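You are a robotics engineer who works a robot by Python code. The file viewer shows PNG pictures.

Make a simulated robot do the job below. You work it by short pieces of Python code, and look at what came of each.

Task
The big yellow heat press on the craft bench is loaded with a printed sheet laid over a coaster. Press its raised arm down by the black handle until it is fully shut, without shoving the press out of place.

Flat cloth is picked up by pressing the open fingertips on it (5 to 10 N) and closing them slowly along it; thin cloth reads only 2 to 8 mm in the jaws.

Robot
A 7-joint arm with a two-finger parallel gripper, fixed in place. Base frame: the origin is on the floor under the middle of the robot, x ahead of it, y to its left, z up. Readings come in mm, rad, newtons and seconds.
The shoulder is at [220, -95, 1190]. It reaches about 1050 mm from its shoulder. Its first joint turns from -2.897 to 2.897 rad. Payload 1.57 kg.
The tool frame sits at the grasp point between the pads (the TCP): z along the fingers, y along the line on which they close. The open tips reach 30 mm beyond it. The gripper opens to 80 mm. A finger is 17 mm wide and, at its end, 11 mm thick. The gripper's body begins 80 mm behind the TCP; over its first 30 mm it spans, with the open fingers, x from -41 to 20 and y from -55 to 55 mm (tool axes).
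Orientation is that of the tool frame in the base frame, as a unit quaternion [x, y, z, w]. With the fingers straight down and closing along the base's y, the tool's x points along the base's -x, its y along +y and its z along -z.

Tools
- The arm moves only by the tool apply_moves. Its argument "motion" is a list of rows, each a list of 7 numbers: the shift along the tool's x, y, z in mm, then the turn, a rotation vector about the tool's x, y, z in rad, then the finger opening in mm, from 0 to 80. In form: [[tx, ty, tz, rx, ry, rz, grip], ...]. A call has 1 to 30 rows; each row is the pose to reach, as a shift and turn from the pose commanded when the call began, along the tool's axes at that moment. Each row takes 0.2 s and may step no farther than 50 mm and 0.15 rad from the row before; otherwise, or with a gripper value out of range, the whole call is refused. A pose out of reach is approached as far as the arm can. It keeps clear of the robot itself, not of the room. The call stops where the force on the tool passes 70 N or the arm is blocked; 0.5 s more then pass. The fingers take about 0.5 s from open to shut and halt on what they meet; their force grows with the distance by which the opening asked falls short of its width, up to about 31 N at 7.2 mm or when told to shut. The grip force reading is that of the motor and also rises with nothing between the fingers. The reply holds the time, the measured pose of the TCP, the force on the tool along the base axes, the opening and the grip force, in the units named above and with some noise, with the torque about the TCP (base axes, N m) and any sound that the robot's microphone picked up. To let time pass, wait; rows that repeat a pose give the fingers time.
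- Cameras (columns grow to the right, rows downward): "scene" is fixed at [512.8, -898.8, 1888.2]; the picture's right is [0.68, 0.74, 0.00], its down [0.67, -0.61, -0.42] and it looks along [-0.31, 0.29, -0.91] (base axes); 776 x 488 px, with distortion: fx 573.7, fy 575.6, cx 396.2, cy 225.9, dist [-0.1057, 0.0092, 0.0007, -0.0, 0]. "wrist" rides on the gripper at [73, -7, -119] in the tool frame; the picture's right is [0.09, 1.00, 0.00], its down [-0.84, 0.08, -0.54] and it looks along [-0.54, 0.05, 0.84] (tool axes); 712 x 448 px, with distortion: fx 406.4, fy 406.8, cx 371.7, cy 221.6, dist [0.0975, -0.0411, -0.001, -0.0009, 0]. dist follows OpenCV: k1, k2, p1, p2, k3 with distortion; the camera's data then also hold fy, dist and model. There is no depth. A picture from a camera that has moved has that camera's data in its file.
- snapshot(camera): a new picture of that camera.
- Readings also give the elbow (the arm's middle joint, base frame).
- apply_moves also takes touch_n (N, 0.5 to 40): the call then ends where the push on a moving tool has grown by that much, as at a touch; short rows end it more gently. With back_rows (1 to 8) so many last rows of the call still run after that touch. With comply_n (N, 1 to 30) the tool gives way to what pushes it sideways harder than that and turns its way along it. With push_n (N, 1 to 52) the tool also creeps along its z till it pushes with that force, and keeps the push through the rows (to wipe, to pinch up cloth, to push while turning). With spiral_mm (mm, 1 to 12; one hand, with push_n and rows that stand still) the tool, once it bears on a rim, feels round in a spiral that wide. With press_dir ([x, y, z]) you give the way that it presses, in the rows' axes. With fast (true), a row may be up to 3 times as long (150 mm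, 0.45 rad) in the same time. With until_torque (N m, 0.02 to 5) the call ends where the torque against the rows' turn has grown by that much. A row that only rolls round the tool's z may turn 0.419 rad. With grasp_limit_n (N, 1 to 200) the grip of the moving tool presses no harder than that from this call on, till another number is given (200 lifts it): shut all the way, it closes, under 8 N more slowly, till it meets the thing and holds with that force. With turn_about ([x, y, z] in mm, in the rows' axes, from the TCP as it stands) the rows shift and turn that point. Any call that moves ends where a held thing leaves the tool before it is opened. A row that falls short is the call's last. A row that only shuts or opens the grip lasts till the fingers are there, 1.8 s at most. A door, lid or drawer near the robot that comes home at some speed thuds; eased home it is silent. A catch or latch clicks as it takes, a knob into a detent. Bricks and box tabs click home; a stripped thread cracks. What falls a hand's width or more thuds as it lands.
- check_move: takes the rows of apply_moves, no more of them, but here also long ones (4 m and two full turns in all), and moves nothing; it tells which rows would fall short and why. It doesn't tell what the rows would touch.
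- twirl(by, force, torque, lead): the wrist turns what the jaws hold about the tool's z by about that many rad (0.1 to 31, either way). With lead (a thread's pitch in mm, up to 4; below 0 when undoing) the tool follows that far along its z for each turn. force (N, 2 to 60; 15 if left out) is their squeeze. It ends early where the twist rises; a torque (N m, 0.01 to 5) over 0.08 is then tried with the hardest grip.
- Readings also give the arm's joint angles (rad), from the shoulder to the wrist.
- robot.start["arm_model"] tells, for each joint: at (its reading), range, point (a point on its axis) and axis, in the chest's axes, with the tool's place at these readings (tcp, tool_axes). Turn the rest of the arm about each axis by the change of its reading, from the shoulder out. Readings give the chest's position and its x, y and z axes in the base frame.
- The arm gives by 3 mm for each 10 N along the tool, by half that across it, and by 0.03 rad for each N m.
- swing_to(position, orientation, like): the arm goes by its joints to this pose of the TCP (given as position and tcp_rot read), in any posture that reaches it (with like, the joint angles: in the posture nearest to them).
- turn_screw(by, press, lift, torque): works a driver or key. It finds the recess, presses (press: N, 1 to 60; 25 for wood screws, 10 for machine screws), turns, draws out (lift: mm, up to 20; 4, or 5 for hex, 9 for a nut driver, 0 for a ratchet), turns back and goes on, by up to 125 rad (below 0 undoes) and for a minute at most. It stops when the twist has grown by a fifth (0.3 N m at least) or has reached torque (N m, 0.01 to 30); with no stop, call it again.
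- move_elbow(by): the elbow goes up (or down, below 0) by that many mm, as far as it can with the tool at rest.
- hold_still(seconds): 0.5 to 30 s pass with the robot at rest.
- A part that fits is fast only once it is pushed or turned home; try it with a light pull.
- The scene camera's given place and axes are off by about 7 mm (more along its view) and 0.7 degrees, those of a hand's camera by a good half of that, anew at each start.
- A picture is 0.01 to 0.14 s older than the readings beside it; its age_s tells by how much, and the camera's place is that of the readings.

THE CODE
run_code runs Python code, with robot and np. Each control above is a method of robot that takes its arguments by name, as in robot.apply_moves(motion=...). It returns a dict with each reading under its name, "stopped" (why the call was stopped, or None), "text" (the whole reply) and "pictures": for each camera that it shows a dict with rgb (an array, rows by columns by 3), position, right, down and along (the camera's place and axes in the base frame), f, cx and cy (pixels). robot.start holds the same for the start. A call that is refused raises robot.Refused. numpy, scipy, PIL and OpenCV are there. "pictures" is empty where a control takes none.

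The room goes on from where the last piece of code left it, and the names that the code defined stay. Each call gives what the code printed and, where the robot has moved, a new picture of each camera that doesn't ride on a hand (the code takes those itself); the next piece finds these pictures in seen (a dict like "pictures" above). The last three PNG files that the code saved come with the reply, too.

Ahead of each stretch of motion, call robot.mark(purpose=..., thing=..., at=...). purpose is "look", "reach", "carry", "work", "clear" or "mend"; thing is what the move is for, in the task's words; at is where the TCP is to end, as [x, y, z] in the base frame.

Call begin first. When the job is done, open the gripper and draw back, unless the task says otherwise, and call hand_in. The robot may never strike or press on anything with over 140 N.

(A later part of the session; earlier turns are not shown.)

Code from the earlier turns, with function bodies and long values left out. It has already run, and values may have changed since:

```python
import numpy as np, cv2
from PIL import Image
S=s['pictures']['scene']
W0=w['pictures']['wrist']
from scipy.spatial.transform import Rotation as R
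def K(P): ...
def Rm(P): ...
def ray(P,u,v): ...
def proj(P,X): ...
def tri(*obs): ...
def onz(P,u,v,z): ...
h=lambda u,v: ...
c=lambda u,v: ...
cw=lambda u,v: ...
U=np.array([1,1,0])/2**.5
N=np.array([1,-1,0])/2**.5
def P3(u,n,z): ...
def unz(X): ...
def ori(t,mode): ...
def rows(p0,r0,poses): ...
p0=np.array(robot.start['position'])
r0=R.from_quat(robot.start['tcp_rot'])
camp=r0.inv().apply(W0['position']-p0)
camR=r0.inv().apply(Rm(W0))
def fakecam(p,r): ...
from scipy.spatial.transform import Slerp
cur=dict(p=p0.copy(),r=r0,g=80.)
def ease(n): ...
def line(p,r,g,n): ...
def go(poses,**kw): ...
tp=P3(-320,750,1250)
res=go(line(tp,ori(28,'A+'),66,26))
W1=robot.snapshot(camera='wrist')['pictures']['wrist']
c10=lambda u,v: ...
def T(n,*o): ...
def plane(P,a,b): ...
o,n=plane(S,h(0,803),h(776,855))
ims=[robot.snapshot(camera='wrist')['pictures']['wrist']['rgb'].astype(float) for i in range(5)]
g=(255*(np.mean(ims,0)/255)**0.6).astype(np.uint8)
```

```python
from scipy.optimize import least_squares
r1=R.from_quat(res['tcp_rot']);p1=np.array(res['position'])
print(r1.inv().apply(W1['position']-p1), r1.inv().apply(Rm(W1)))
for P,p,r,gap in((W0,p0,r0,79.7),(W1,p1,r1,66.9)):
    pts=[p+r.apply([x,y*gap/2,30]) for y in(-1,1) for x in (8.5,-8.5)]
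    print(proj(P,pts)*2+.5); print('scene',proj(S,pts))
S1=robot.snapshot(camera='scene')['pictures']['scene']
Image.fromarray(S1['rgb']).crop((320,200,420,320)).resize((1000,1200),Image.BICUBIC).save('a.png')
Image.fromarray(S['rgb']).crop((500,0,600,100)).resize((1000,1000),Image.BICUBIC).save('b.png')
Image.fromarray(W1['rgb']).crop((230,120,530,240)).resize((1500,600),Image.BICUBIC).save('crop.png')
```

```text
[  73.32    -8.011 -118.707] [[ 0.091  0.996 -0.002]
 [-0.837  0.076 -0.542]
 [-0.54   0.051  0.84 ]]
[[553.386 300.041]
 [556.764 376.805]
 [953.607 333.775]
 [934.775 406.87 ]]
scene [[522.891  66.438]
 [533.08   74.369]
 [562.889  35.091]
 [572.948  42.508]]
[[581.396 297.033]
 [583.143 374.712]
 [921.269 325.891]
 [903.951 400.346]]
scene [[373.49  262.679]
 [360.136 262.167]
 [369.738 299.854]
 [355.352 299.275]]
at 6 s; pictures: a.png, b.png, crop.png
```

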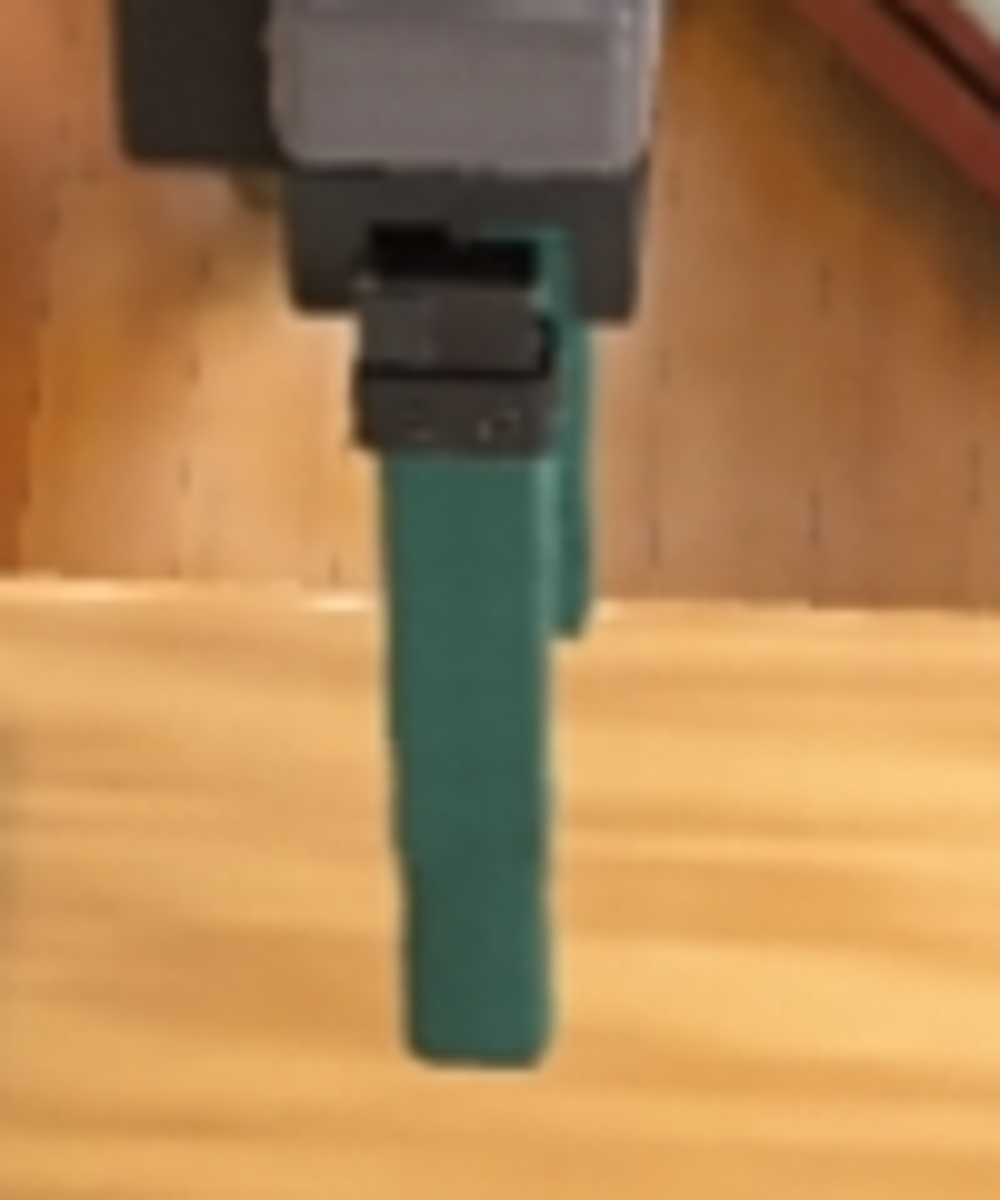

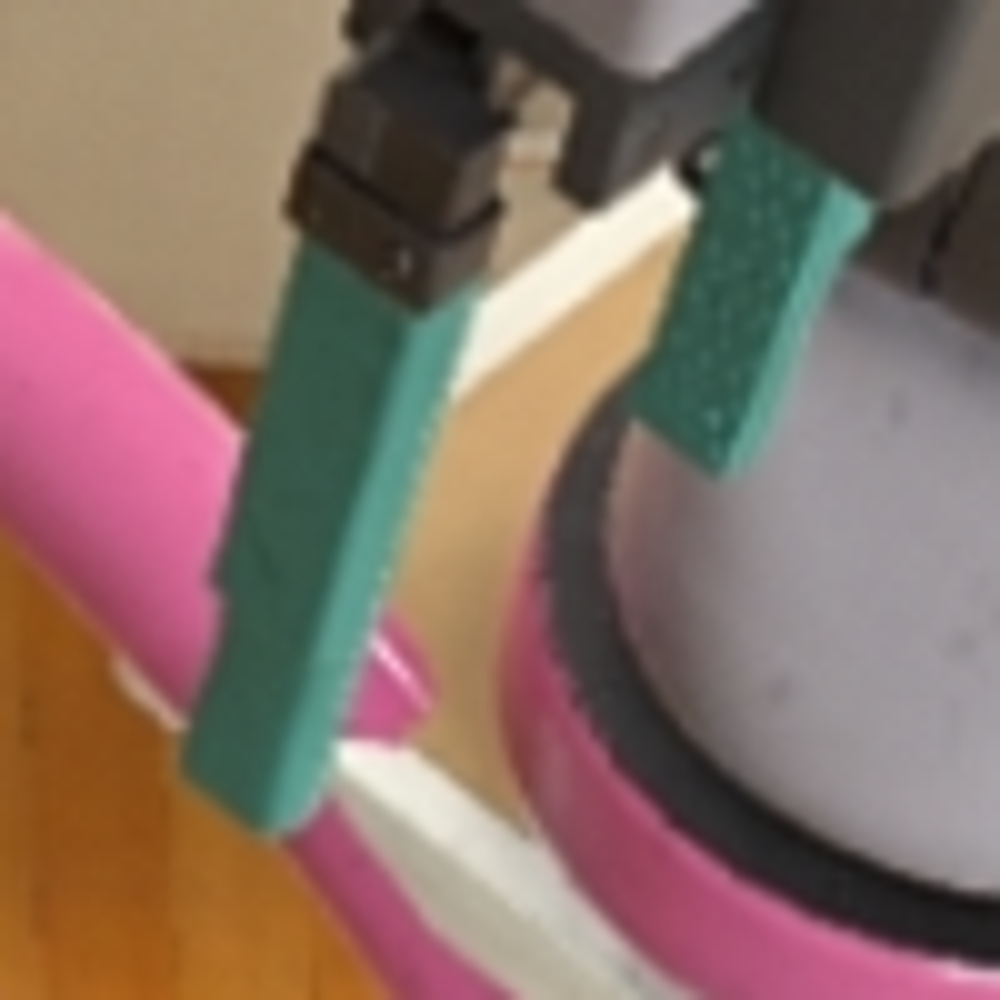

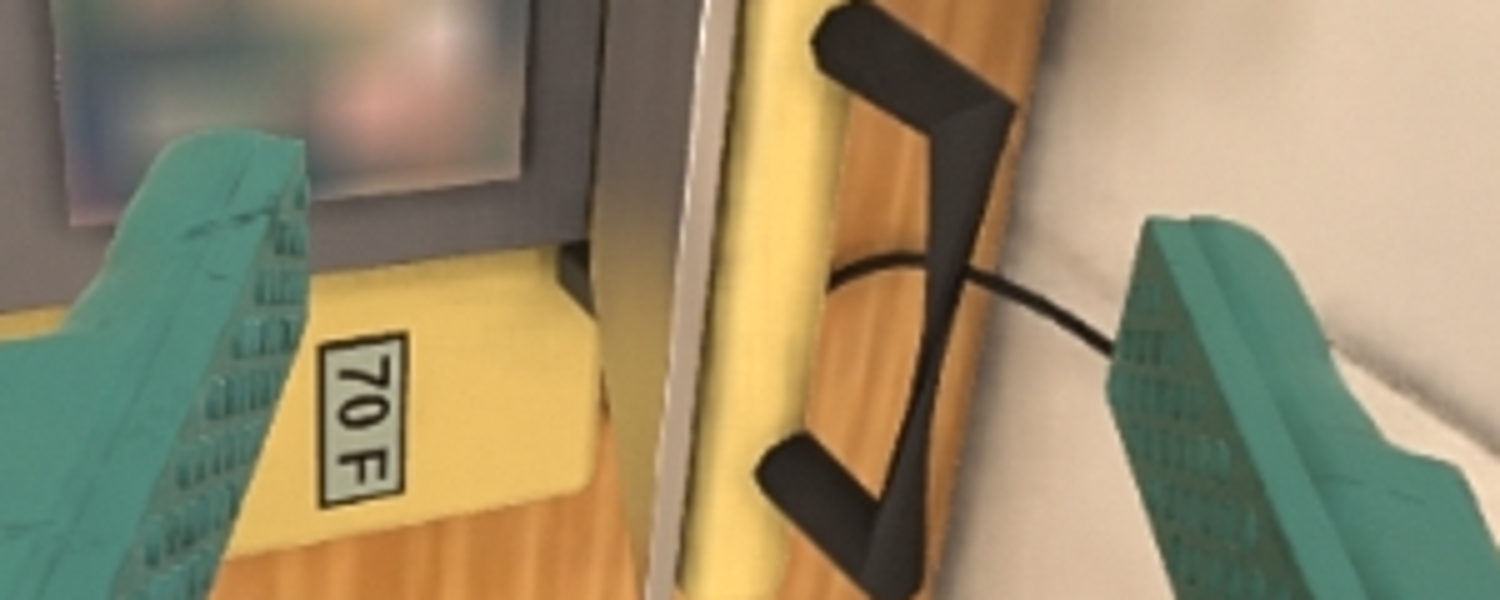

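```python
c5=lambda u,v:(320+(u+.5)/5-.5,10+(v+.5)/5-.5)
obs={
'platFR':[('S',c(921,262)),('W1',h(412,66)),('W0',cw(603,80))],
'platFL':[('S',c(463,240)),('W1',h(447,366))],
'sheetFR':[('S',c(852,320)),('W1',h(470,123)),('W0',cw(403,66))],
'sheetBR':[('W1',h(677,124)),('W0',cw(122,437))],
'topR':[('S',c10(1262,205)),('W1',c5(274,351))],
'topL':[('S',c10(122,151)),('W1',c5(194,1175))],
'topBR':[('W0',cw(150,583)),('W1',c5(187,152))],
'footR':[('S',c10(972,375)),('W1',h(799,255))],
'footL':[('S',c10(355,340)),('W1',h(776,428))],
'endR':[('S',c10(925,320)),('W1',h(850,290))],
'endL':[('S',c10(305,283)),('W1',h(817,468))],
'mid':[('S',c10(620,307)),('W1',h(831,385))],
'pa':[('S',h(636,542)),('W1',h(126,286))],
'pb':[('S',h(538,626)),('W1',h(339,404))],
'pc':[('S',h(548,540)),('W1',h(170,426))],
'pd':[('S',h(627,629)),('W1',h(313,275))],
'p1':[('S',h(1114,576)),('W0',h(719,282))],
'p2':[('S',h(1220,579)),('W0',h(796,369))],
'p3':[('S',h(1228,657)),('W0',h(731,417))],
'p4':[('S',h(1118,654)),('W0',h(653,333))],
}
cams={'S':S,'W0':W0,'W1':W1}
def adj(P,x):
    Q=dict(P);M=Rm(P);Q['position']=P['position']+M.T@x[:3]
    Q['right'],Q['down'],Q['along']=R.from_rotvec(x[3:6]).as_matrix()@M;return Q
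known=[('S',p0+r0.apply([-8,39.85,30]),(571.8,47.5)),('S',p0+r0.apply([8,39.85,30]),(562.5,41)),
('S',p1+r1.apply([0,33.45+3,29]),(367.3,305.8)),('S',p1+r1.apply([7.5,-33.45,30]),(378,263.5)),
('W1',p1+r1.apply([0,-33.45,30]),h(582,333)),('W1',p1+r1.apply([0,33.45,30]),h(911,362))]
def fit():
    names=list(obs)
    X0=np.array([tri(*[(cams[k],*q) for k,q in obs[n]])[0] for n in names])
    def CC(x): return {k:adj(P,x[:6] if k=='S' else x[6:12]) for k,P in cams.items()}
    def f(x):
        C=CC(x);X=x[12:].reshape(-1,3);e=[x[:3]/7,x[3:6]/.012,x[6:9]/3,x[9:12]/.007]
        for n,Xi in zip(names,X):
            for k,q in obs[n]: e.append((proj(C[k],Xi)[0]-q)/1.)
        for k,Xi,q in known: e.append((proj(C[k],Xi)[0]-q)/2.)
        zz=np.array([X[names.index(n),2] for n in('pa','pb','pc','pd','p1','p2','p3','p4')]);e.append((zz-zz.mean())/3)
        return np.concatenate(e)
    so=least_squares(f,np.r_[np.zeros(12),X0.ravel()],x_scale='jac',loss='soft_l1')
    print(so.cost,so.x[:12])
    XX=dict(zip(names,so.x[12:].reshape(-1,3)))
    for n in names: print(n,unz(XX[n]))
    return CC(so.x),XX,so.x[:12]
C,XX,xe=fit()
def onu(P,u,v,uu):
    o,d=ray(P,u,v);return unz(o+d*(uu-o@U)/(d@U))
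uR=unz(XX['topR'])[0]
for n,q in dict(postTopFrontIn=(217,153),postTopBackIn=(278,152),topBR=(187,152),topR=(274,351),topR2=(308,351),platBR=(180,146)).items(): print(n,onu(C['W1'],*c5(*q),uR),onu(C['W1'],*c5(*q),uR+2))
T('post top front in',(C['W1'],*c5(217,153)),(C['W0'],*cw(148,616)))
T('post top front out',(C['W1'],*c5(217,100)),(C['W0'],*cw(193,655)))
T('post top back out',(C['W1'],*c5(282,100)),(C['W0'],*cw(158,697)))
T('post top back in',(C['W1'],*c5(278,152)),(C['W0'],*cw(106,657)))
o,n=plane(C['S'],h(0,803),h(776,855))
for q in [(1424,105),(1160,608),(1424,215),(1195,650)]:
    o2,d=ray(C['W1'],*h(*q));print('shelf',q,unz(o2+d*((o-o2)@n)/(d@n)))
```

```text
7.2095511452676995 [ -2.997  -4.452 -11.277   0.      0.002  -0.006   1.273   1.355  -1.638
  -0.004   0.007   0.002]
platFR [-330.291  754.409  881.686]
platFL [-497.096  752.769  880.536]
sheetFR [-353.728  777.684  892.733]
sheetBR [-352.247  890.261  900.656]
topR [-330.561  852.383 1056.842]
topL [-497.585  852.652 1054.464]
topBR [-326.883  902.728  919.406]
footR [-370.229  879.048 1061.801]
footL [-459.199  878.441 1062.997]
endR [-370.597  878.519 1103.047]
endL [-457.546  877.327 1103.184]
mid [-414.25   878.052 1102.117]
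pa [-452.247  605.821  831.688]
pb [-540.439  692.477  830.881]
pc [-540.638  604.108  830.413]
pd [-452.959  692.863  831.262]
p1 [ 21.485 622.56  831.634]
p2 [127.682 622.697 831.681]
p3 [128.189 700.713 830.882]
p4 [ 20.566 699.323 829.569]
postTopFrontIn [-330.561  921.753  897.114] [-328.561  915.994  908.294]
postTopBackIn [-330.561  938.873  895.023] [-328.561  932.696  906.255]
topBR [-330.561  914.369  896.449] [-328.561  908.791  907.646]
topR [-330.561  852.001 1057.451] [-328.561  847.946 1064.716]
topR2 [-330.561  857.9   1058.141] [-328.561  853.7   1065.388]
platBR [-330.561  915.902  889.55 ] [-328.561  910.286  900.916]
post top front in [-326.287  912.635  915.505] [1.0, 1.0]
post top front out [-314.772  909.127  920.819] [1.4, 1.4]
post top back out [-314.937  925.589  919.666] [1.0, 1.0]
post top back in [-325.711  925.322  919.956] [0.4, 0.4]
shelf (1424, 105) [-275.753  935.042 1239.312]
shelf (1160, 608) [-443.258  935.017 1238.56 ]
shelf (1424, 215) [-298.889  936.162 1250.813]
shelf (1195, 650) [-449.424  936.52  1254.066]
at 6 s; pictures: none, as the robot has not moved
```

```python
H=P3(-414,878,1102.5)
rg=ori(24,'A+');zt=rg.apply([0,0,1])
pre=H-62*zt
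robot.mark(purpose='reach',thing='black handle of the heat press',at=list(map(float,H-14*zt)))
ps=line(pre,rg,40,11)
a=cur['p'].copy();b=pre-45*zt
ps=[((1-s)**2*a+2*s*(1-s)*b+s*s*pre,r,g) for s,(p,r,g) in zip(ease(11),ps)]
res=go(ps)
w=robot.snapshot(camera='wrist');W2=w['pictures']['wrist']
im=cv2.resize(W2['rgb'],None,fx=2,fy=2,interpolation=cv2.INTER_CUBIC)
for n in('endR','endL','mid','footR','footL','topR','topL'):
    q=proj(adj(W2,xe[6:]),XX[n])[0]*2+.5;print(n,q);cv2.circle(im,tuple(int(v) for v in q),4,(255,0,0),-1)
Image.fromarray(im).save('w.png')
```

```text
clock: 9.1
position: [306.9, -894.1, 1159.7]
tcp_rot: [0.904, 0.373, 0.079, 0.191]
wrist_force: [0.4, -0.4, -0.1]
torque: [0.01, -0.01, 0.01]
finger_gap: 39.2
finger_force: 0.0
joint angles: [1.386, 0.869, -0.328, 1.031, 0.298, 1.22, 0.19]
elbow: [270.9, -450.6, 1443.5]
joints allow a turn about the tool's z of: [3.142, -3.665]
chest position: [220.7, -2.1, 1188.4]
chest axes: [[1.0, 0.0, -0.0006], [0.0, 1.0, 0.0022], [0.0006, -0.0022, 1.0]]
stopped None unz [-415.213  849.235 1159.7  ] F unz [ 0.     0.566 -0.1  ]
endR [781.748  74.648]
endL [740.656 433.564]
mid [757.241 276.987]
footR [710.865  39.368]
footL [691.845 369.434]
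topR [ 592.687 -192.343]
topL [602.021 470.841]
at 9 s; pictures: scene, w.png
```

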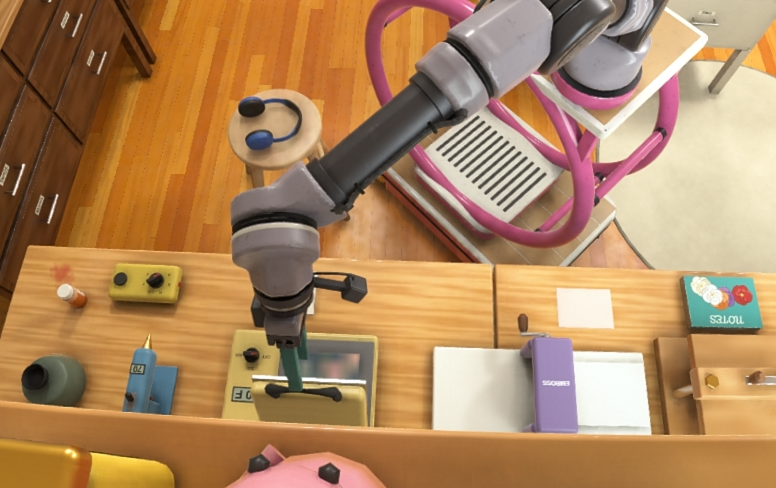

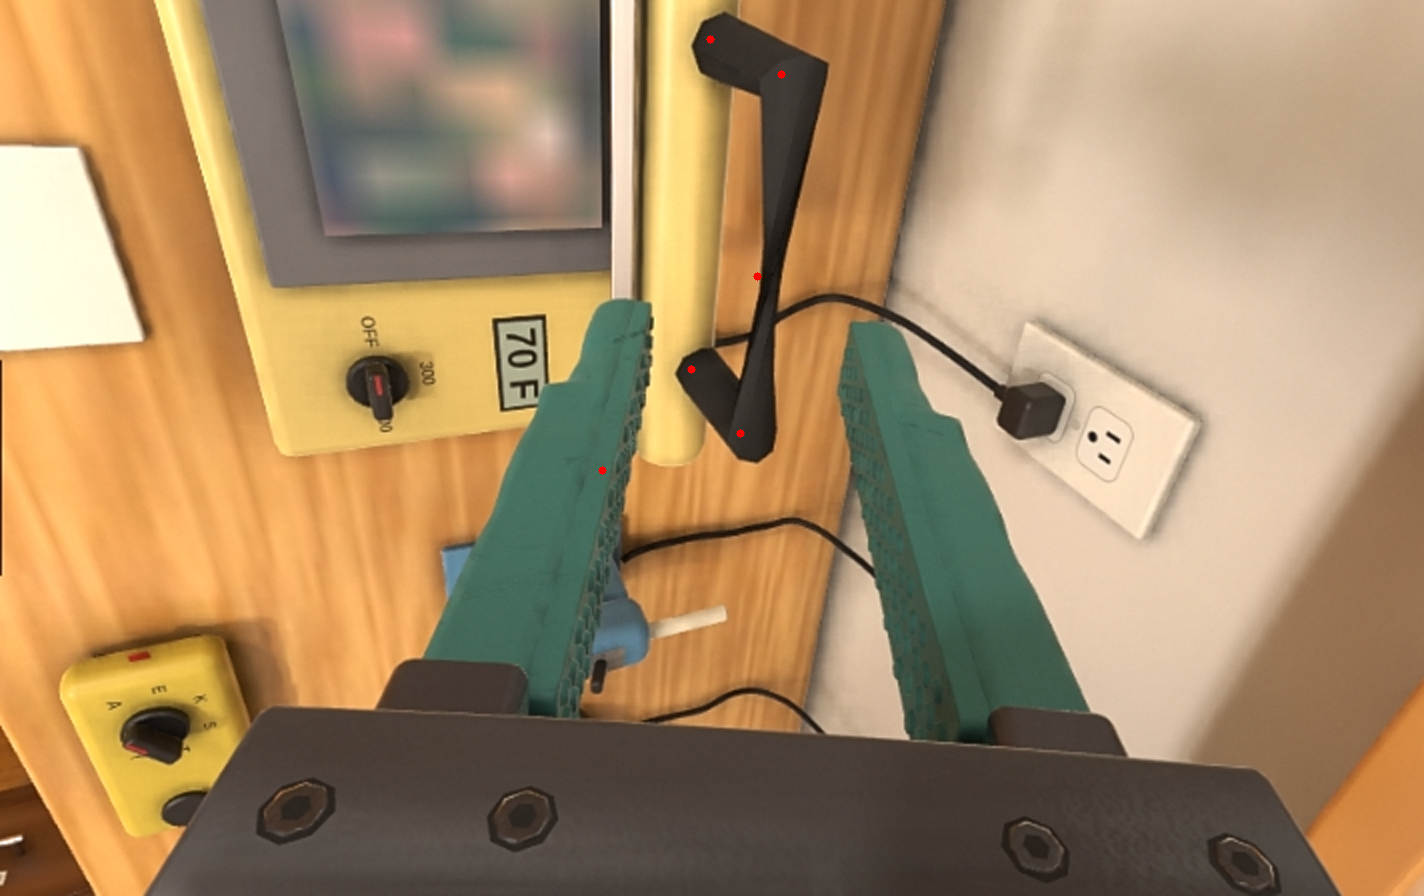

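```python
def avgcam(n=6):
    L=[robot.snapshot(camera='wrist') for i in range(n)]
    P=dict(L[-1]['pictures']['wrist'])
    print([k for k in L[0]])
    print(np.array([unz(l['pictures']['wrist']['position']) for l in L]))
    for k in('position','right','down','along'): P[k]=np.mean([l['pictures']['wrist'][k] for l in L],0)
    return P
W2a=avgcam()
print('cmd cam',unz(fakecam(cur['p'],cur['r'])['position']),unz(cur['p']+cur['r'].apply([73,-7,-119])),unz(cur['p']),(cur['r'].inv()*R.from_quat(res['tcp_rot'])).as_rotvec())
cams['W2']=W2a
for n,q in dict(endR=(795,78),endL=(753,438),mid=(769,280),footR=(720,45),footL=(699,370),platFL=(271,287),pb=(145,341),pd=(81,147)).items(): obs[n].append(('W2',h(*q)))
obs['sheetFL']=[('W1',h(488,331)),('W2',h(325,236)),('S',c(515,303))]
C,XX,xe=fit()
```

```text
['stopped', 'text', 'taken', 'pictures']
[[-342.876  795.707 1265.6  ]
 [-342.876  795.707 1265.6  ]
 [-342.876  795.707 1265.6  ]
 [-342.876  795.707 1265.6  ]
 [-342.876  795.707 1265.6  ]
 [-342.876  795.707 1265.6  ]]
cmd cam [-338.883  796.163 1265.288] [-341.     797.986 1265.005] [-414.     852.782 1159.14 ] [ 0.002 -0.001  0.003]
11.680691376429746 [ -1.646  -6.979 -20.599   0.006   0.005  -0.004  -0.034   1.593  -2.02
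  -0.006   0.      0.002]
platFR [-331.77   757.73   869.967]
platFL [-502.344  756.487  870.388]
sheetFR [-355.642  781.615  881.028]
sheetBR [-355.305  900.292  882.917]
topR [-331.534  856.745 1050.837]
topL [-501.697  857.507 1048.867]
topBR [-328.99   912.954  902.57 ]
footR [-371.663  883.838 1056.392]
footL [-462.449  883.514 1057.572]
endR [-371.499  883.291 1099.264]
endL [-461.02   882.571 1100.106]
mid [-416.666  883.223 1097.962]
pa [-457.031  606.463  818.704]
pb [-547.223  695.136  818.559]
pc [-547.289  605.2    817.517]
pd [-457.787  695.75   817.875]
p1 [ 25.923 622.616 818.67 ]
p2 [134.142 622.416 818.734]
p3 [134.899 701.784 817.943]
p4 [ 25.218 700.691 816.64 ]
sheetFL [-477.914  781.271  877.918]
at 9 s; pictures: none, as the robot has not moved
```

```python
H=P3(-415,881,1101)
gp=H-14*zt
robot.mark(purpose='reach',thing='black handle of the heat press',at=list(map(float,gp)))
ps=line(gp,rg,34,7)
res=go(ps)
W3=robot.snapshot(camera='wrist')['pictures']['wrist']
im=cv2.resize(W3['rgb'],None,fx=2,fy=2,interpolation=cv2.INTER_CUBIC)
for n in('endR','endL','mid','footR','footL','topR','topL'):
    q=proj(adj(W3,xe[6:]),XX[n])[0]*2+.5;print(n,q);cv2.circle(im,tuple(int(v) for v in q),3,(255,0,0),-1)
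Image.fromarray(im).save('w.png')
```

```text
clock: 10.8
position: [322.9, -910.6, 1115.0]
tcp_rot: [0.905, 0.373, 0.079, 0.19]
wrist_force: [0.0, 0.6, -0.2]
torque: [-0.01, 0.01, 0.01]
finger_gap: 36.0
finger_force: 0.1
joint angles: [1.379, 0.953, -0.318, 0.979, 0.326, 1.175, 0.215]
elbow: [281.4, -466.0, 1410.1]
joints allow a turn about the tool's z of: [3.142, -3.665]
chest position: [220.7, -2.1, 1188.4]
chest axes: [[1.0, 0.0, -0.0007], [0.0, 1.0, 0.0022], [0.0007, -0.0022, 1.0]]
stopped None unz [-415.567  872.216 1115.   ] F unz [ 0.424 -0.424 -0.2  ]
endR [783.603 129.791]
endL [734.13  555.153]
mid [752.539 373.499]
footR [692.979  78.804]
footL [673.652 457.372]
topR [ 538.763 -207.289]
topL [569.598 570.124]
at 11 s; pictures: scene, w.png
```

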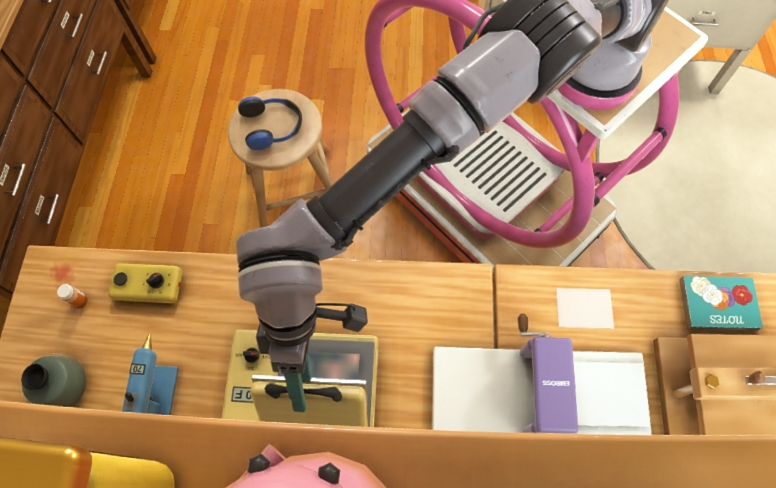

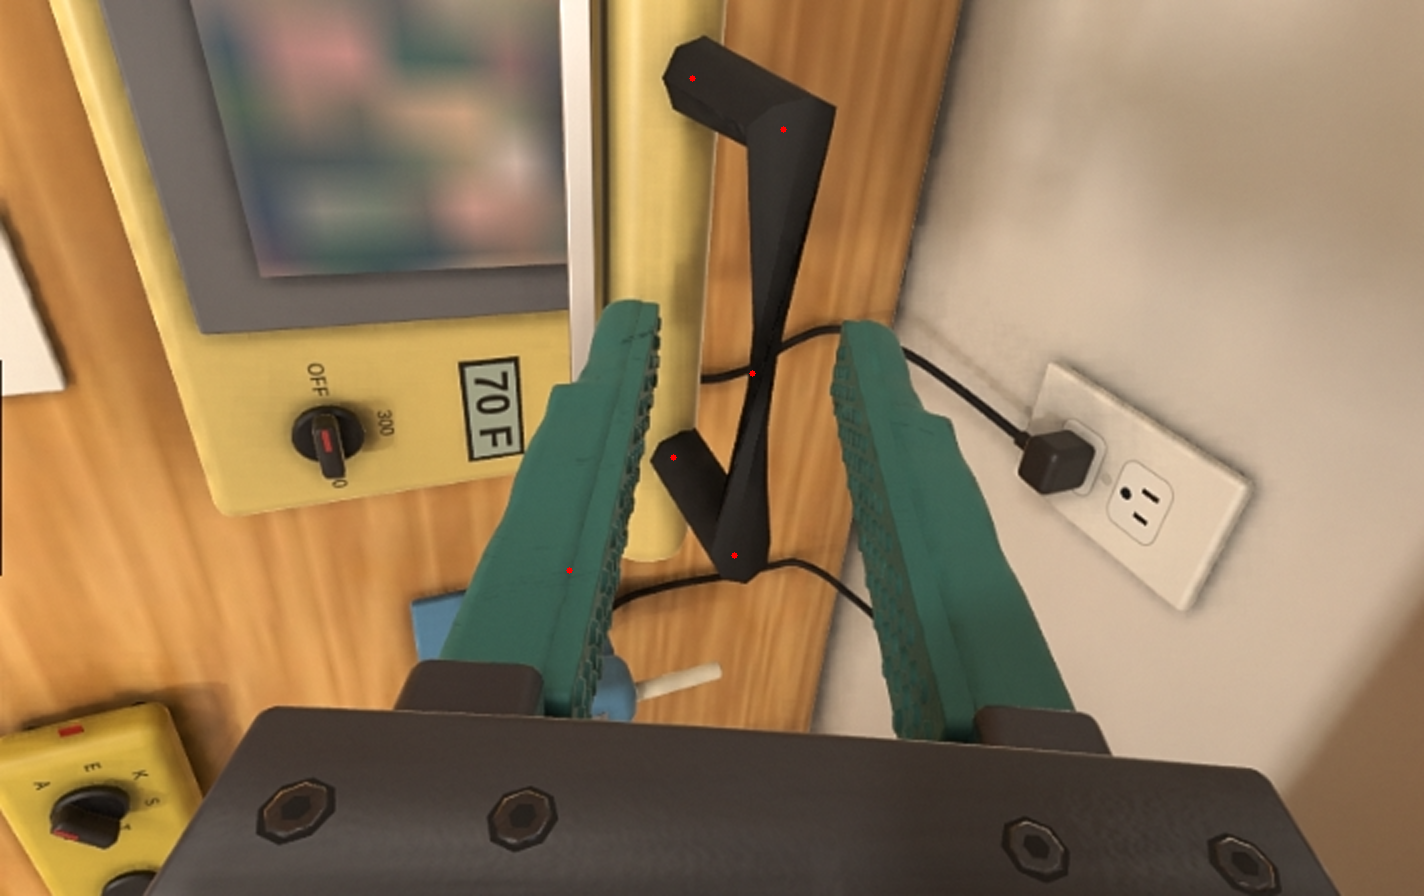

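```python
gp2=gp+rg.apply([0,2.5,3])
robot.mark(purpose='reach',thing='black handle of the heat press',at=list(map(float,gp2)))
res=go([(gp2,rg,28),(gp2,rg,0)],grasp_limit_n=16)
W4=robot.snapshot(camera='wrist')['pictures']['wrist']
Image.fromarray(W4['rgb']).resize((1424,896),Image.LANCZOS).save('w.png')
```

```text
clock: 12.3
position: [324.3, -913.6, 1112.9]
tcp_rot: [0.905, 0.373, 0.08, 0.19]
wrist_force: [2.2, -0.6, 1.8]
torque: [0.02, 0.01, 0.0]
finger_gap: 15.7
finger_force: 14.9
joint angles: [1.379, 0.963, -0.318, 0.963, 0.325, 1.182, 0.218]
elbow: [279.2, -467.4, 1406.9]
joints allow a turn about the tool's z of: [3.142, -3.665]
chest position: [220.8, -2.1, 1188.4]
chest axes: [[1.0, 0.0, -0.0007], [0.0, 1.0, 0.0022], [0.0007, -0.0022, 1.0]]
stopped None unz [-416.698  875.327 1112.9  ] F unz [1.131 1.98  1.8  ]
at 12 s; pictures: scene, w.png
```

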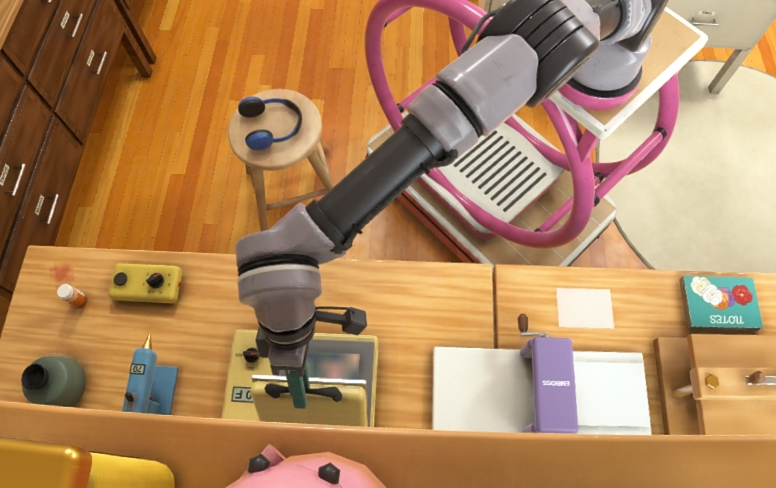

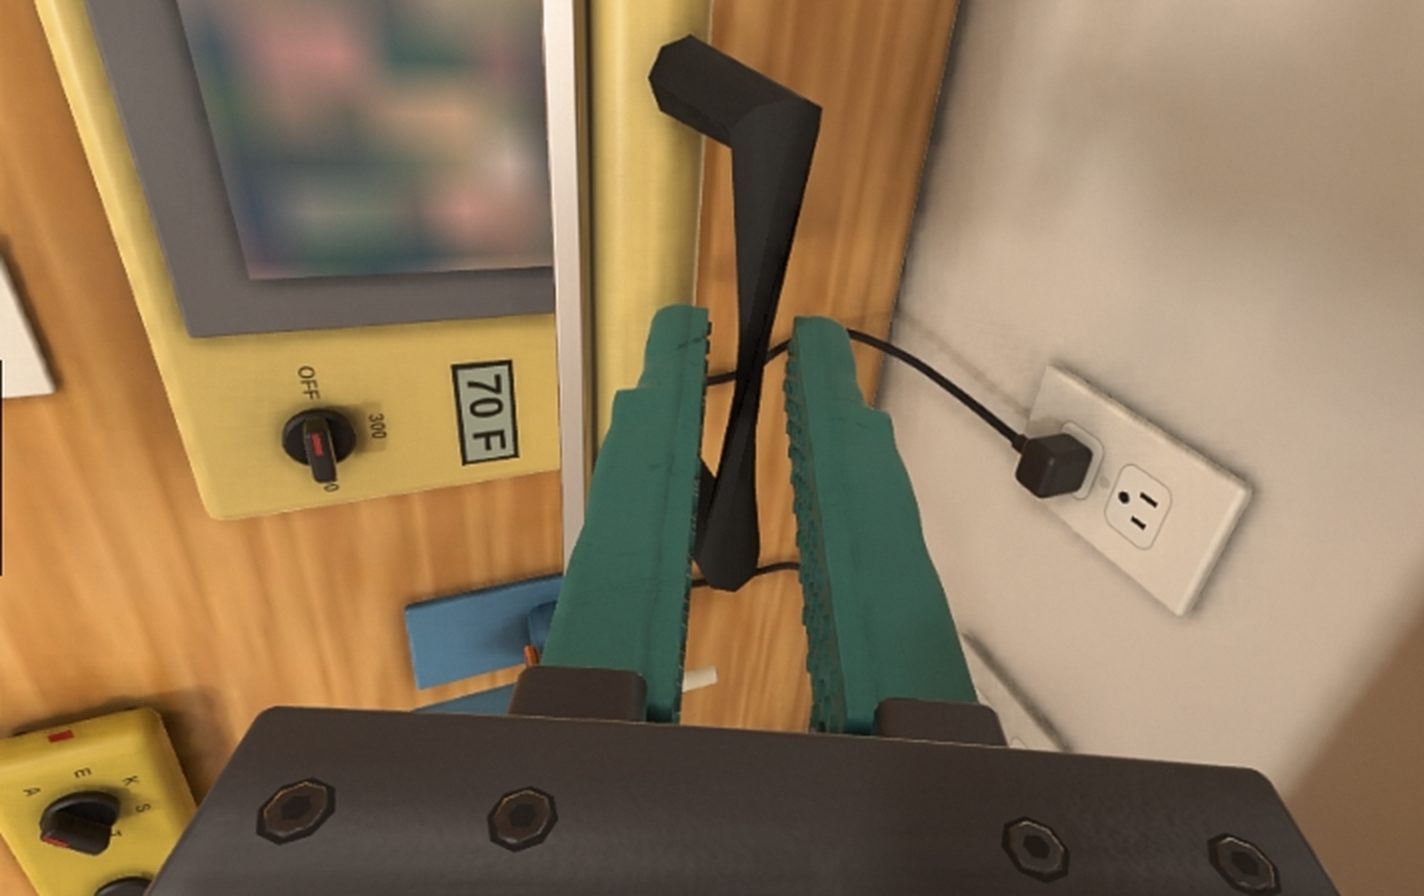

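```python
dbar=16.
bar0=unz(cur['p']+cur['r'].apply([0,0,dbar]))
hinge=bar0+np.array([0,45,-203.]);Rad=np.hypot(45,203);a0=np.degrees(np.arctan2(203,45))
print(bar0,hinge,Rad,a0)
def arc(d,dr=0,du=0):
    a=np.radians(a0-d);r=ori(24+0.72*d,'A+')
    b=P3(bar0[0]+du,hinge[1]-(Rad+dr)*np.cos(a),hinge[2]+(Rad+dr)*np.sin(a))
    return (b-r.apply([0,0,dbar]),r,0)
def frt(res,d):
    a=np.radians(a0-d);F=unz(res['wrist_force'])
    print('radial(out)',-F[1]*np.cos(a)+F[2]*np.sin(a),'resist',F[1]*np.sin(a)+F[2]*np.cos(a),'u',F[0])
def wshot():
    P=robot.snapshot(camera='wrist')['pictures']['wrist']
    Image.fromarray(P['rgb']).resize((1424,896),Image.LANCZOS).save('w.png');return P
print(robot.check_move(motion=rows(cur['p'],cur['r'],[arc(d) for d in range(5,80,5)]))['text'])
robot.mark(purpose='work',thing='raised arm of the heat press, by its black handle',at=list(map(float,arc(69)[0])))
res=go([arc(24*s) for s in ease(11)]);frt(res,24)
W5=wshot()
```

```text
[-415.     885.318 1097.449] [-415.     930.318  894.449] 207.92787210953705 77.50108054036129
every row is in reach
clock: 14.8
position: [266.9, -856.0, 1077.2]
tcp_rot: [0.865, 0.359, 0.134, 0.326]
wrist_force: [1.8, -1.7, -0.3]
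torque: [-0.14, -0.1, -0.02]
finger_gap: 15.7
finger_force: 14.7
joint angles: [1.691, 0.791, 0.049, 1.491, 0.822, 0.7, -0.271]
elbow: [181.0, -428.4, 1465.5]
joints allow a turn about the tool's z of: [3.491, -4.014]
chest position: [220.6, -2.0, 1188.4]
chest axes: [[1.0, 0.0001, -0.0006], [-0.0001, 1.0, 0.0021], [0.0006, -0.0021, 1.0]]
stopped None unz [-416.557  794.01  1077.2  ] F unz [ 0.071  2.475 -0.3  ]
radial(out) -1.7132341957107053 resist 1.811029704518259 u 0.07071067811865482
at 15 s; pictures: scene, w.png
```

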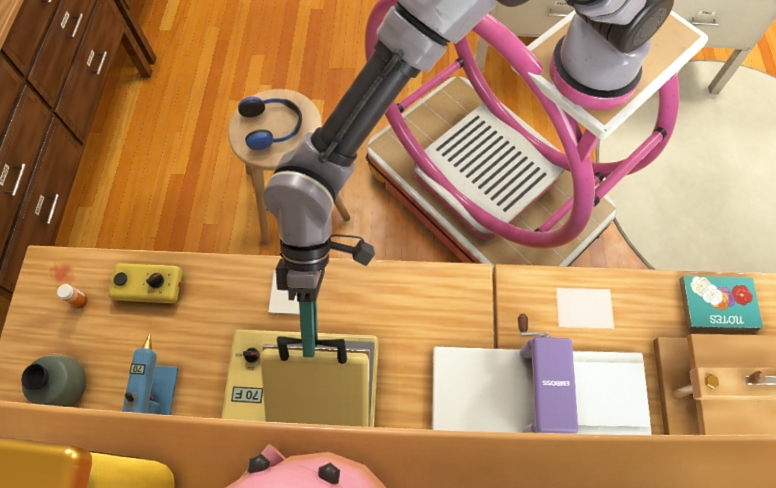

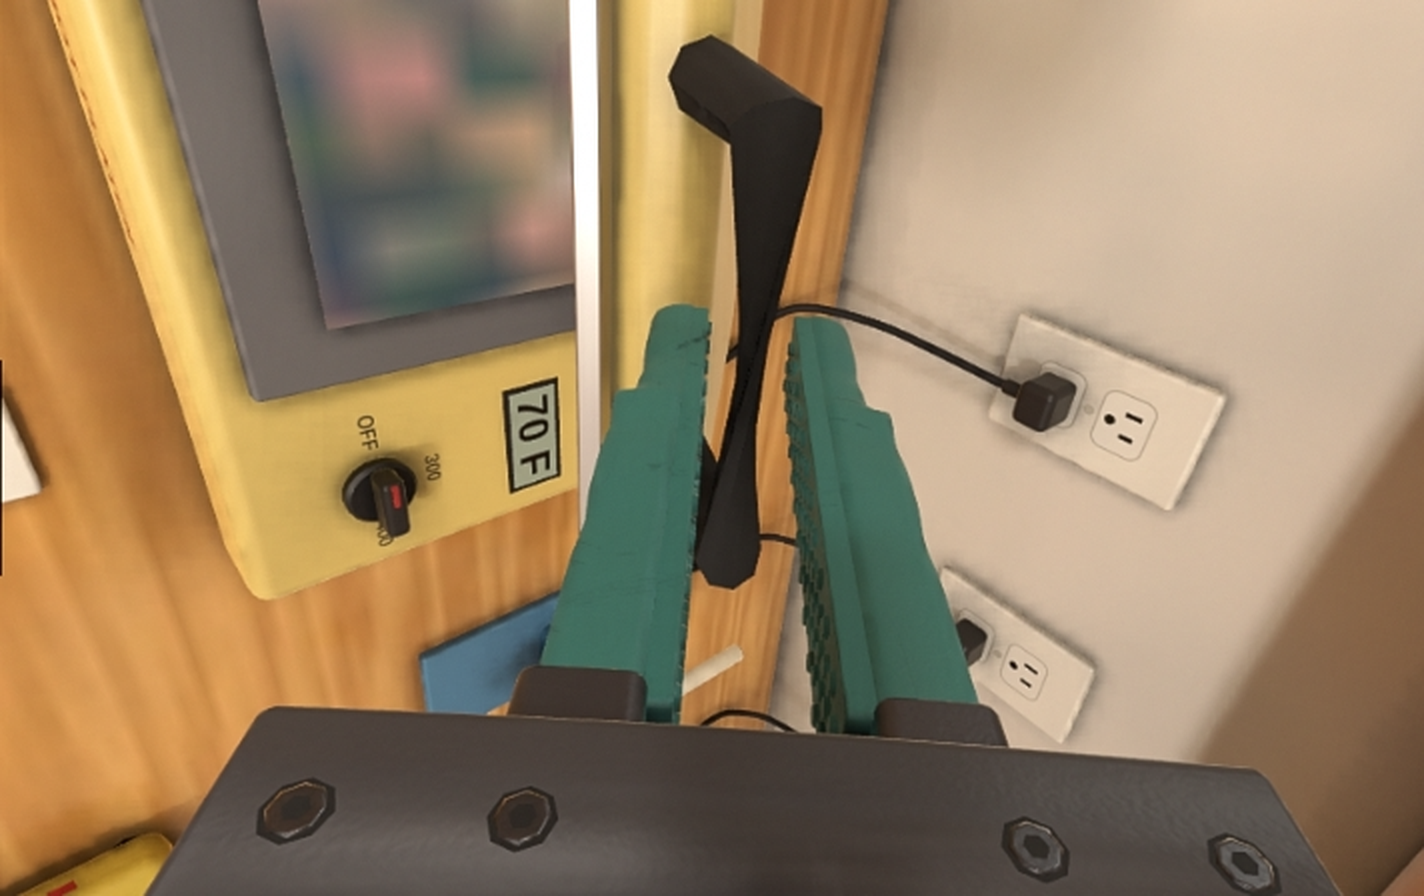

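```python
def arc(d,dr=0,du=0):
    a=np.radians(a0-d);r=ori(24+0.72*24+0.55*(d-24),'A+')
    b=P3(bar0[0]+du,hinge[1]-(Rad+dr)*np.cos(a),hinge[2]+(Rad+dr)*np.sin(a))
    return (b-r.apply([0,0,dbar]),r,0)
robot.mark(purpose='work',thing='raised arm of the heat press, by its black handle',at=list(map(float,arc(69,-1.5)[0])))
res=go([arc(24+35*s,-1.5*s) for s in ease(15)]);frt(res,59)
W6=wshot()
```

```text
clock: 18.8
position: [212.7, -801.2, 969.7]
tcp_rot: [0.798, 0.331, 0.193, 0.466]
wrist_force: [-2.8, 1.1, 1.1]
torque: [-0.1, -0.06, 0.02]
finger_gap: 15.7
finger_force: 15.4
joint angles: [2.176, 1.026, 0.492, 1.731, 1.438, 0.635, -1.286]
elbow: [13.0, -427.8, 1384.3]
joints allow a turn about the tool's z of: [4.189, -4.189]
chest position: [220.3, -1.7, 1188.5]
chest axes: [[1.0, 0.0, -0.0003], [0.0, 1.0, 0.0018], [0.0003, -0.0018, 1.0]]
stopped None unz [-416.132  716.936  969.7  ] F unz [-1.202 -2.758  1.1  ]
radial(out) 2.9642460327747457 resist 0.16806384851947587 u -1.2020815280171304
at 19 s; pictures: scene, w.png
```

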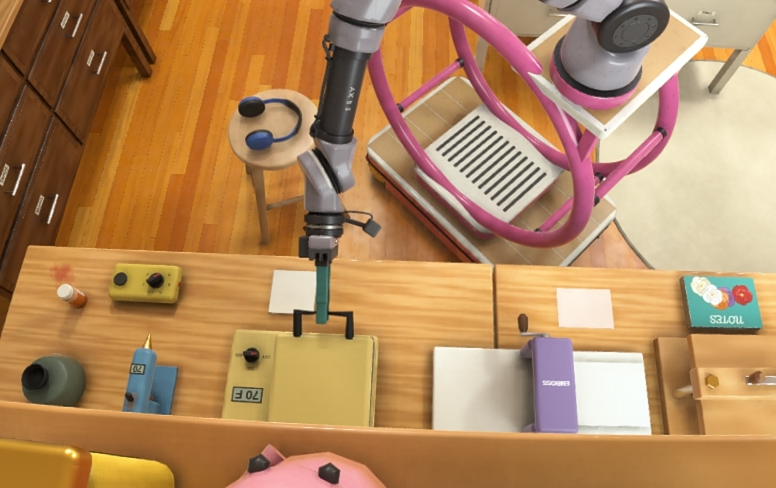

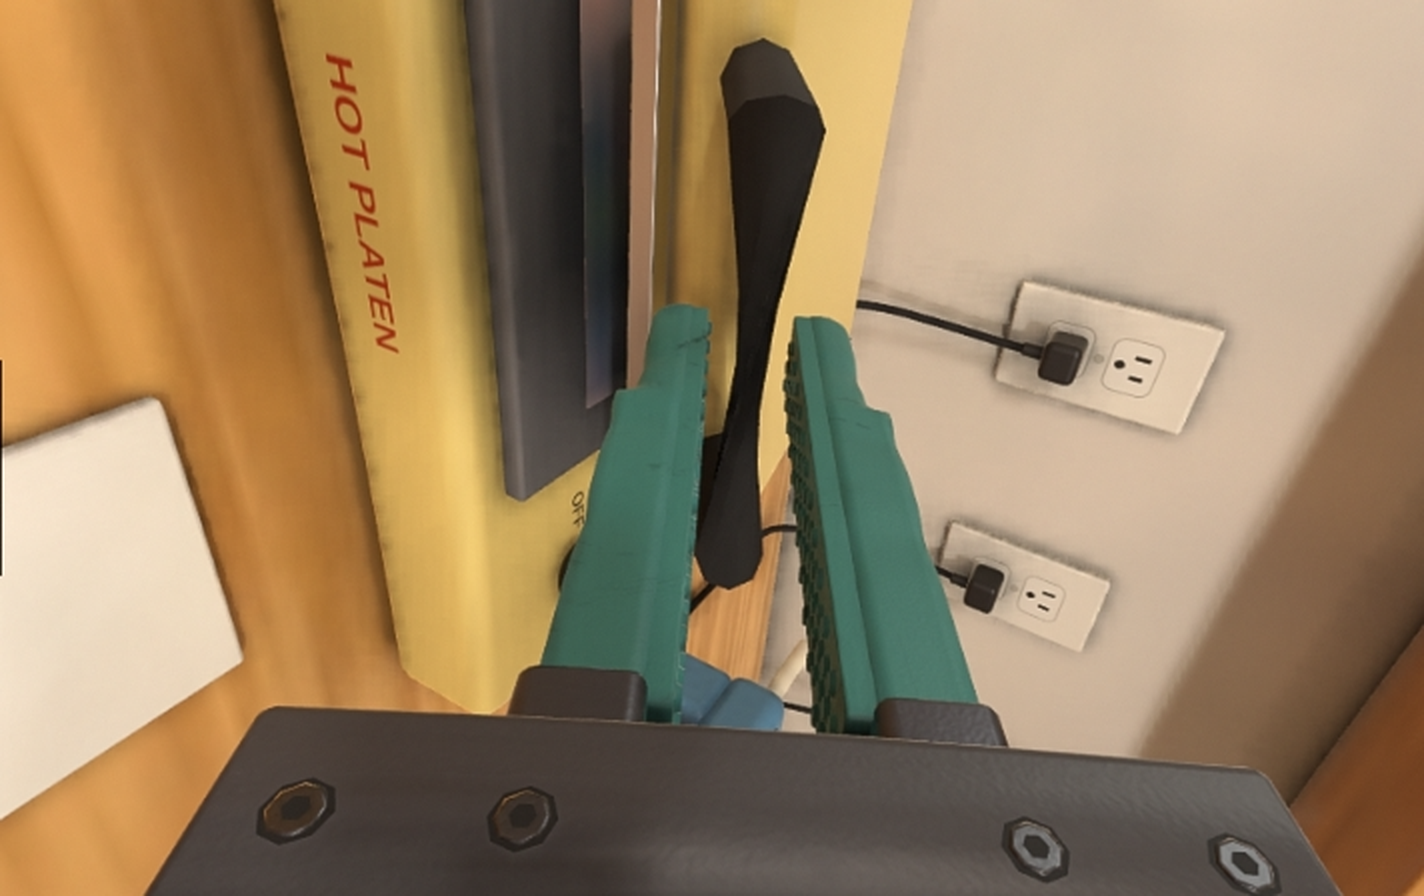

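```python
robot.mark(purpose='work',thing='raised arm of the heat press, by its black handle',at=list(map(float,arc(70,-0.7)[0])))
ds=list(np.arange(60,67,1.1))+list(np.arange(67.3,75,0.6))
res=go([arc(d,-0.7) for d in ds],touch_n=12,grasp_limit_n=24)
b=unz(np.array(res['position'])+R.from_quat(res['tcp_rot']).apply([0,0,dbar]))
dn=a0-np.degrees(np.arctan2(b[2]-hinge[2],hinge[1]-b[1]));print(b,dn);frt(res,dn)
W7=wshot()
```

```text
clock: 22.5
position: [205.4, -795.0, 929.9]
tcp_rot: [0.771, 0.316, 0.21, 0.512]
wrist_force: [-1.6, -1.9, 1.2]
torque: [-0.01, -0.16, 0.02]
finger_gap: 15.6
finger_force: 30.9
joint angles: [2.246, 1.164, 0.541, 1.717, 1.491, 0.726, -1.515]
elbow: [-21.9, -431.7, 1330.1]
joints allow a turn about the tool's z of: [4.538, -4.014]
chest position: [220.3, -1.8, 1188.5]
chest axes: [[1.0, 0.0, -0.0003], [0.0, 1.0, 0.0019], [0.0003, -0.0019, 1.0]]
stopped in row 16: the force on the tool changed by as much as was asked; the commanded pose now lies on the row's line, as far along as the tool got
stopped stopped in row 16: the force on the tool changed by as much as was asked; the commanded pose now lies on the row's line, as far along as the tool got unz [-416.91  707.39  929.9 ] F unz [-2.475  0.212  1.2  ]
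[-417.016  722.137  923.695] 69.50445265233151
radial(out) -0.04313153434454628 resist 1.2178422191503648 u -2.4748737341529163
at 22 s; pictures: scene, w.png
```

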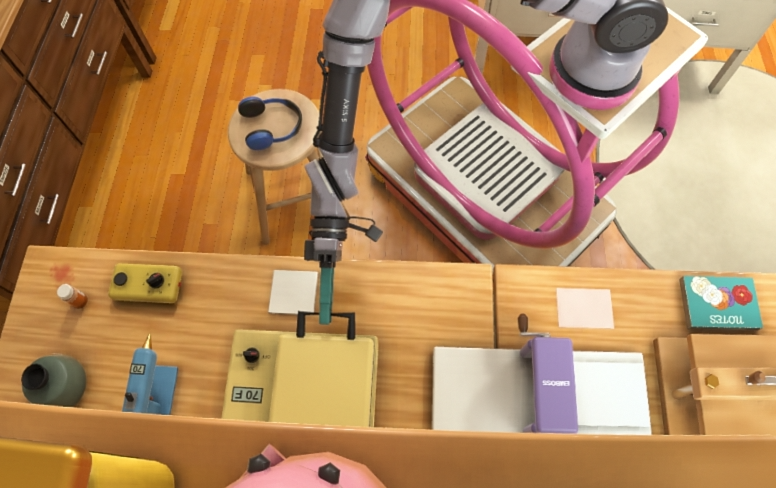

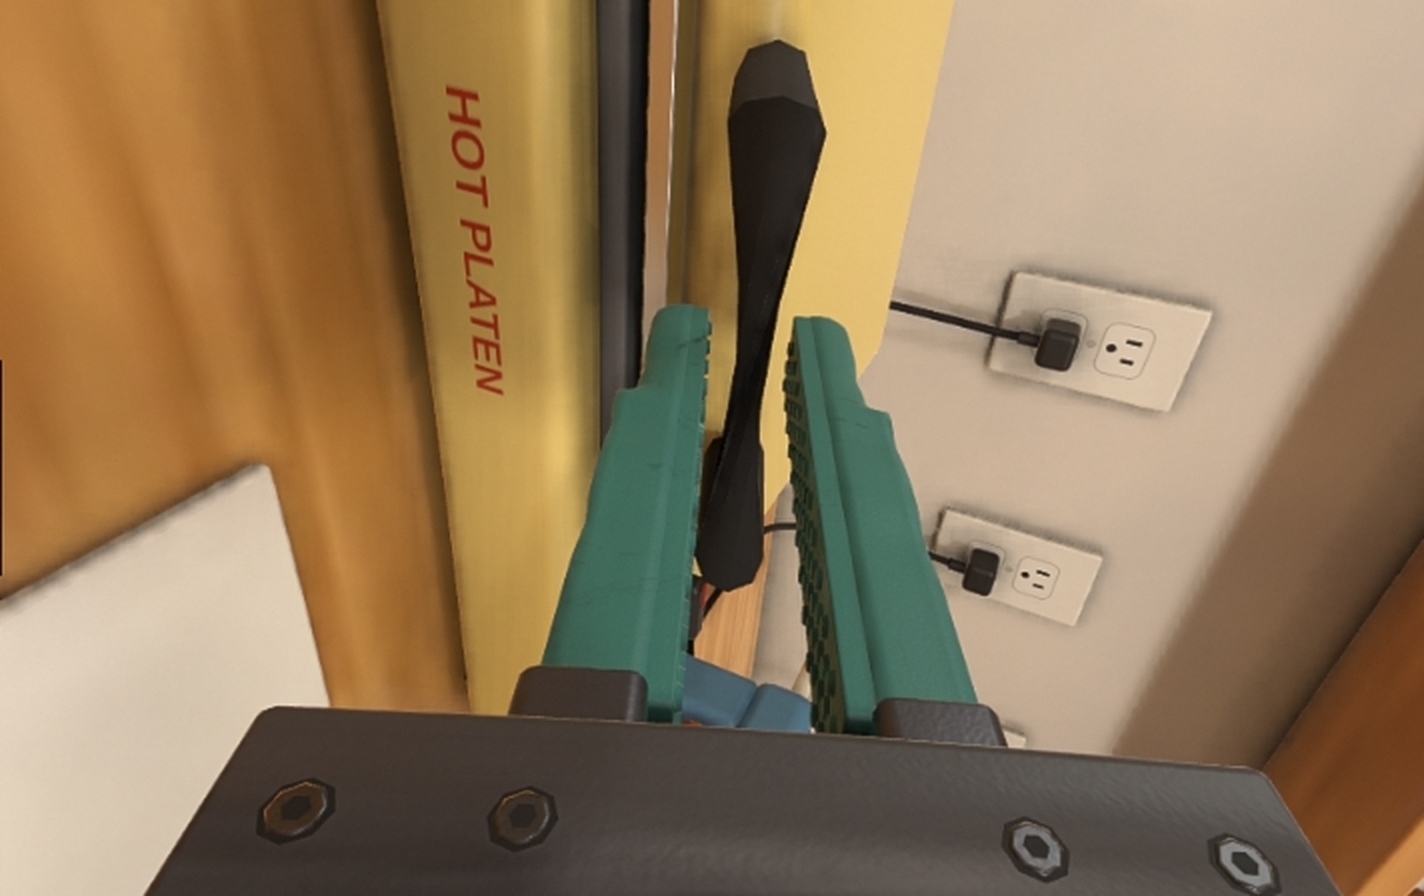

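```python
def avgim(cam,n=5): return np.mean([robot.snapshot(camera=cam)['pictures'][cam]['rgb'].astype(float) for i in range(n)],0)
m7=avgim('wrist')
g=(255*(m7/255)**0.55).astype(np.uint8)
Image.fromarray(g).crop((270,0,390,160)).resize((960,1280),Image.BICUBIC).save('crop.png')
g=(255*(W6['rgb']/255)**0.55).astype(np.uint8)
Image.fromarray(g).crop((210,0,350,270)).resize((700,1350),Image.BICUBIC).save('a.png')
print(np.c_[np.arange(294,345),m7[28:33,294:345].mean(0).round()])
def onn(P,u,v,nn):
    o,d=ray(P,u,v);return unz(o+d*(nn-o@N)/(d@N))
A=lambda P:adj(P,xe[6:])
T('platFL',(A(W4),*h(189,336)),(A(W5),*h(254,398)),(A(W6),*h(524,500)))
T('sheetFL',(A(W4),*h(250,280)),(A(W5),*h(328,329)),(A(W6),*h(588,409)))
for u in (299,309,324,336): print(u,onn(A(W7),u,30,756))
print('lid top back',[onn(A(W7),*h(*q),912) for q in((952,0),(880,345))])
```

```text
[[294. 115.  94.  51.]
 [295. 102.  83.  42.]
 [296.  97.  79.  42.]
 [297.  94.  78.  47.]
 [298.  75.  62.  40.]
 [299.  57.  48.  34.]
 [300.  63.  55.  47.]
 [301.  70.  62.  56.]
 [302.  72.  64.  57.]
 [303.  74.  66.  59.]
 [304.  77.  68.  62.]
 [305.  79.  71.  64.]
 [306.  80.  71.  64.]
 [307.  81.  72.  64.]
 [308.  82.  73.  65.]
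 [309.  83.  74.  66.]
 [310.  87.  78.  70.]
 [311.  87.  79.  72.]
 [312.  86.  78.  72.]
 [313.  80.  74.  68.]
 [314.  68.  63.  59.]
 [315.  52.  48.  44.]
 [316.  45.  41.  38.]
 [317.  42.  39.  36.]
 [318.  38.  36.  33.]
 [319.  35.  33.  31.]
 [320.  26.  24.  23.]
 [321.  19.  16.  14.]
 [322.  16.  10.   4.]
 [323.  37.  21.   6.]
 [324. 115.  86.  56.]
 [325. 163. 122.  80.]
 [326. 171. 123.  75.]
 [327. 172. 122.  73.]
 [328. 172. 121.  72.]
 [329. 172. 121.  71.]
 [330. 173. 122.  71.]
 [331. 173. 122.  72.]
 [332. 173. 123.  73.]
 [333. 173. 122.  73.]
 [334. 170. 121.  74.]
 [335. 164. 123.  83.]
 [336. 182. 151. 122.]
 [337. 173. 150. 125.]
 [338. 107.  85.  56.]
 [339. 102.  78.  43.]
 [340. 103.  78.  39.]
 [341. 102.  78.  38.]
 [342. 101.  77.  37.]
 [343. 100.  75.  36.]
 [344.  97.  74.  37.]]
platFL [-497.932  757.719  877.486] [0.3, 0.4, 0.2]
sheetFL [-475.235  782.25   882.833] [0.1, 0.4, 0.4]
299 [-372.755  756.     871.378]
309 [-372.041  756.     876.096]
324 [-371.005  756.     883.015]
336 [-370.207  756.     888.416]
lid top back [array([-363.556,  912.   ,  913.379]), array([-490.19 ,  912.   ,  913.608])]
at 22 s; pictures: crop.png, a.png
```

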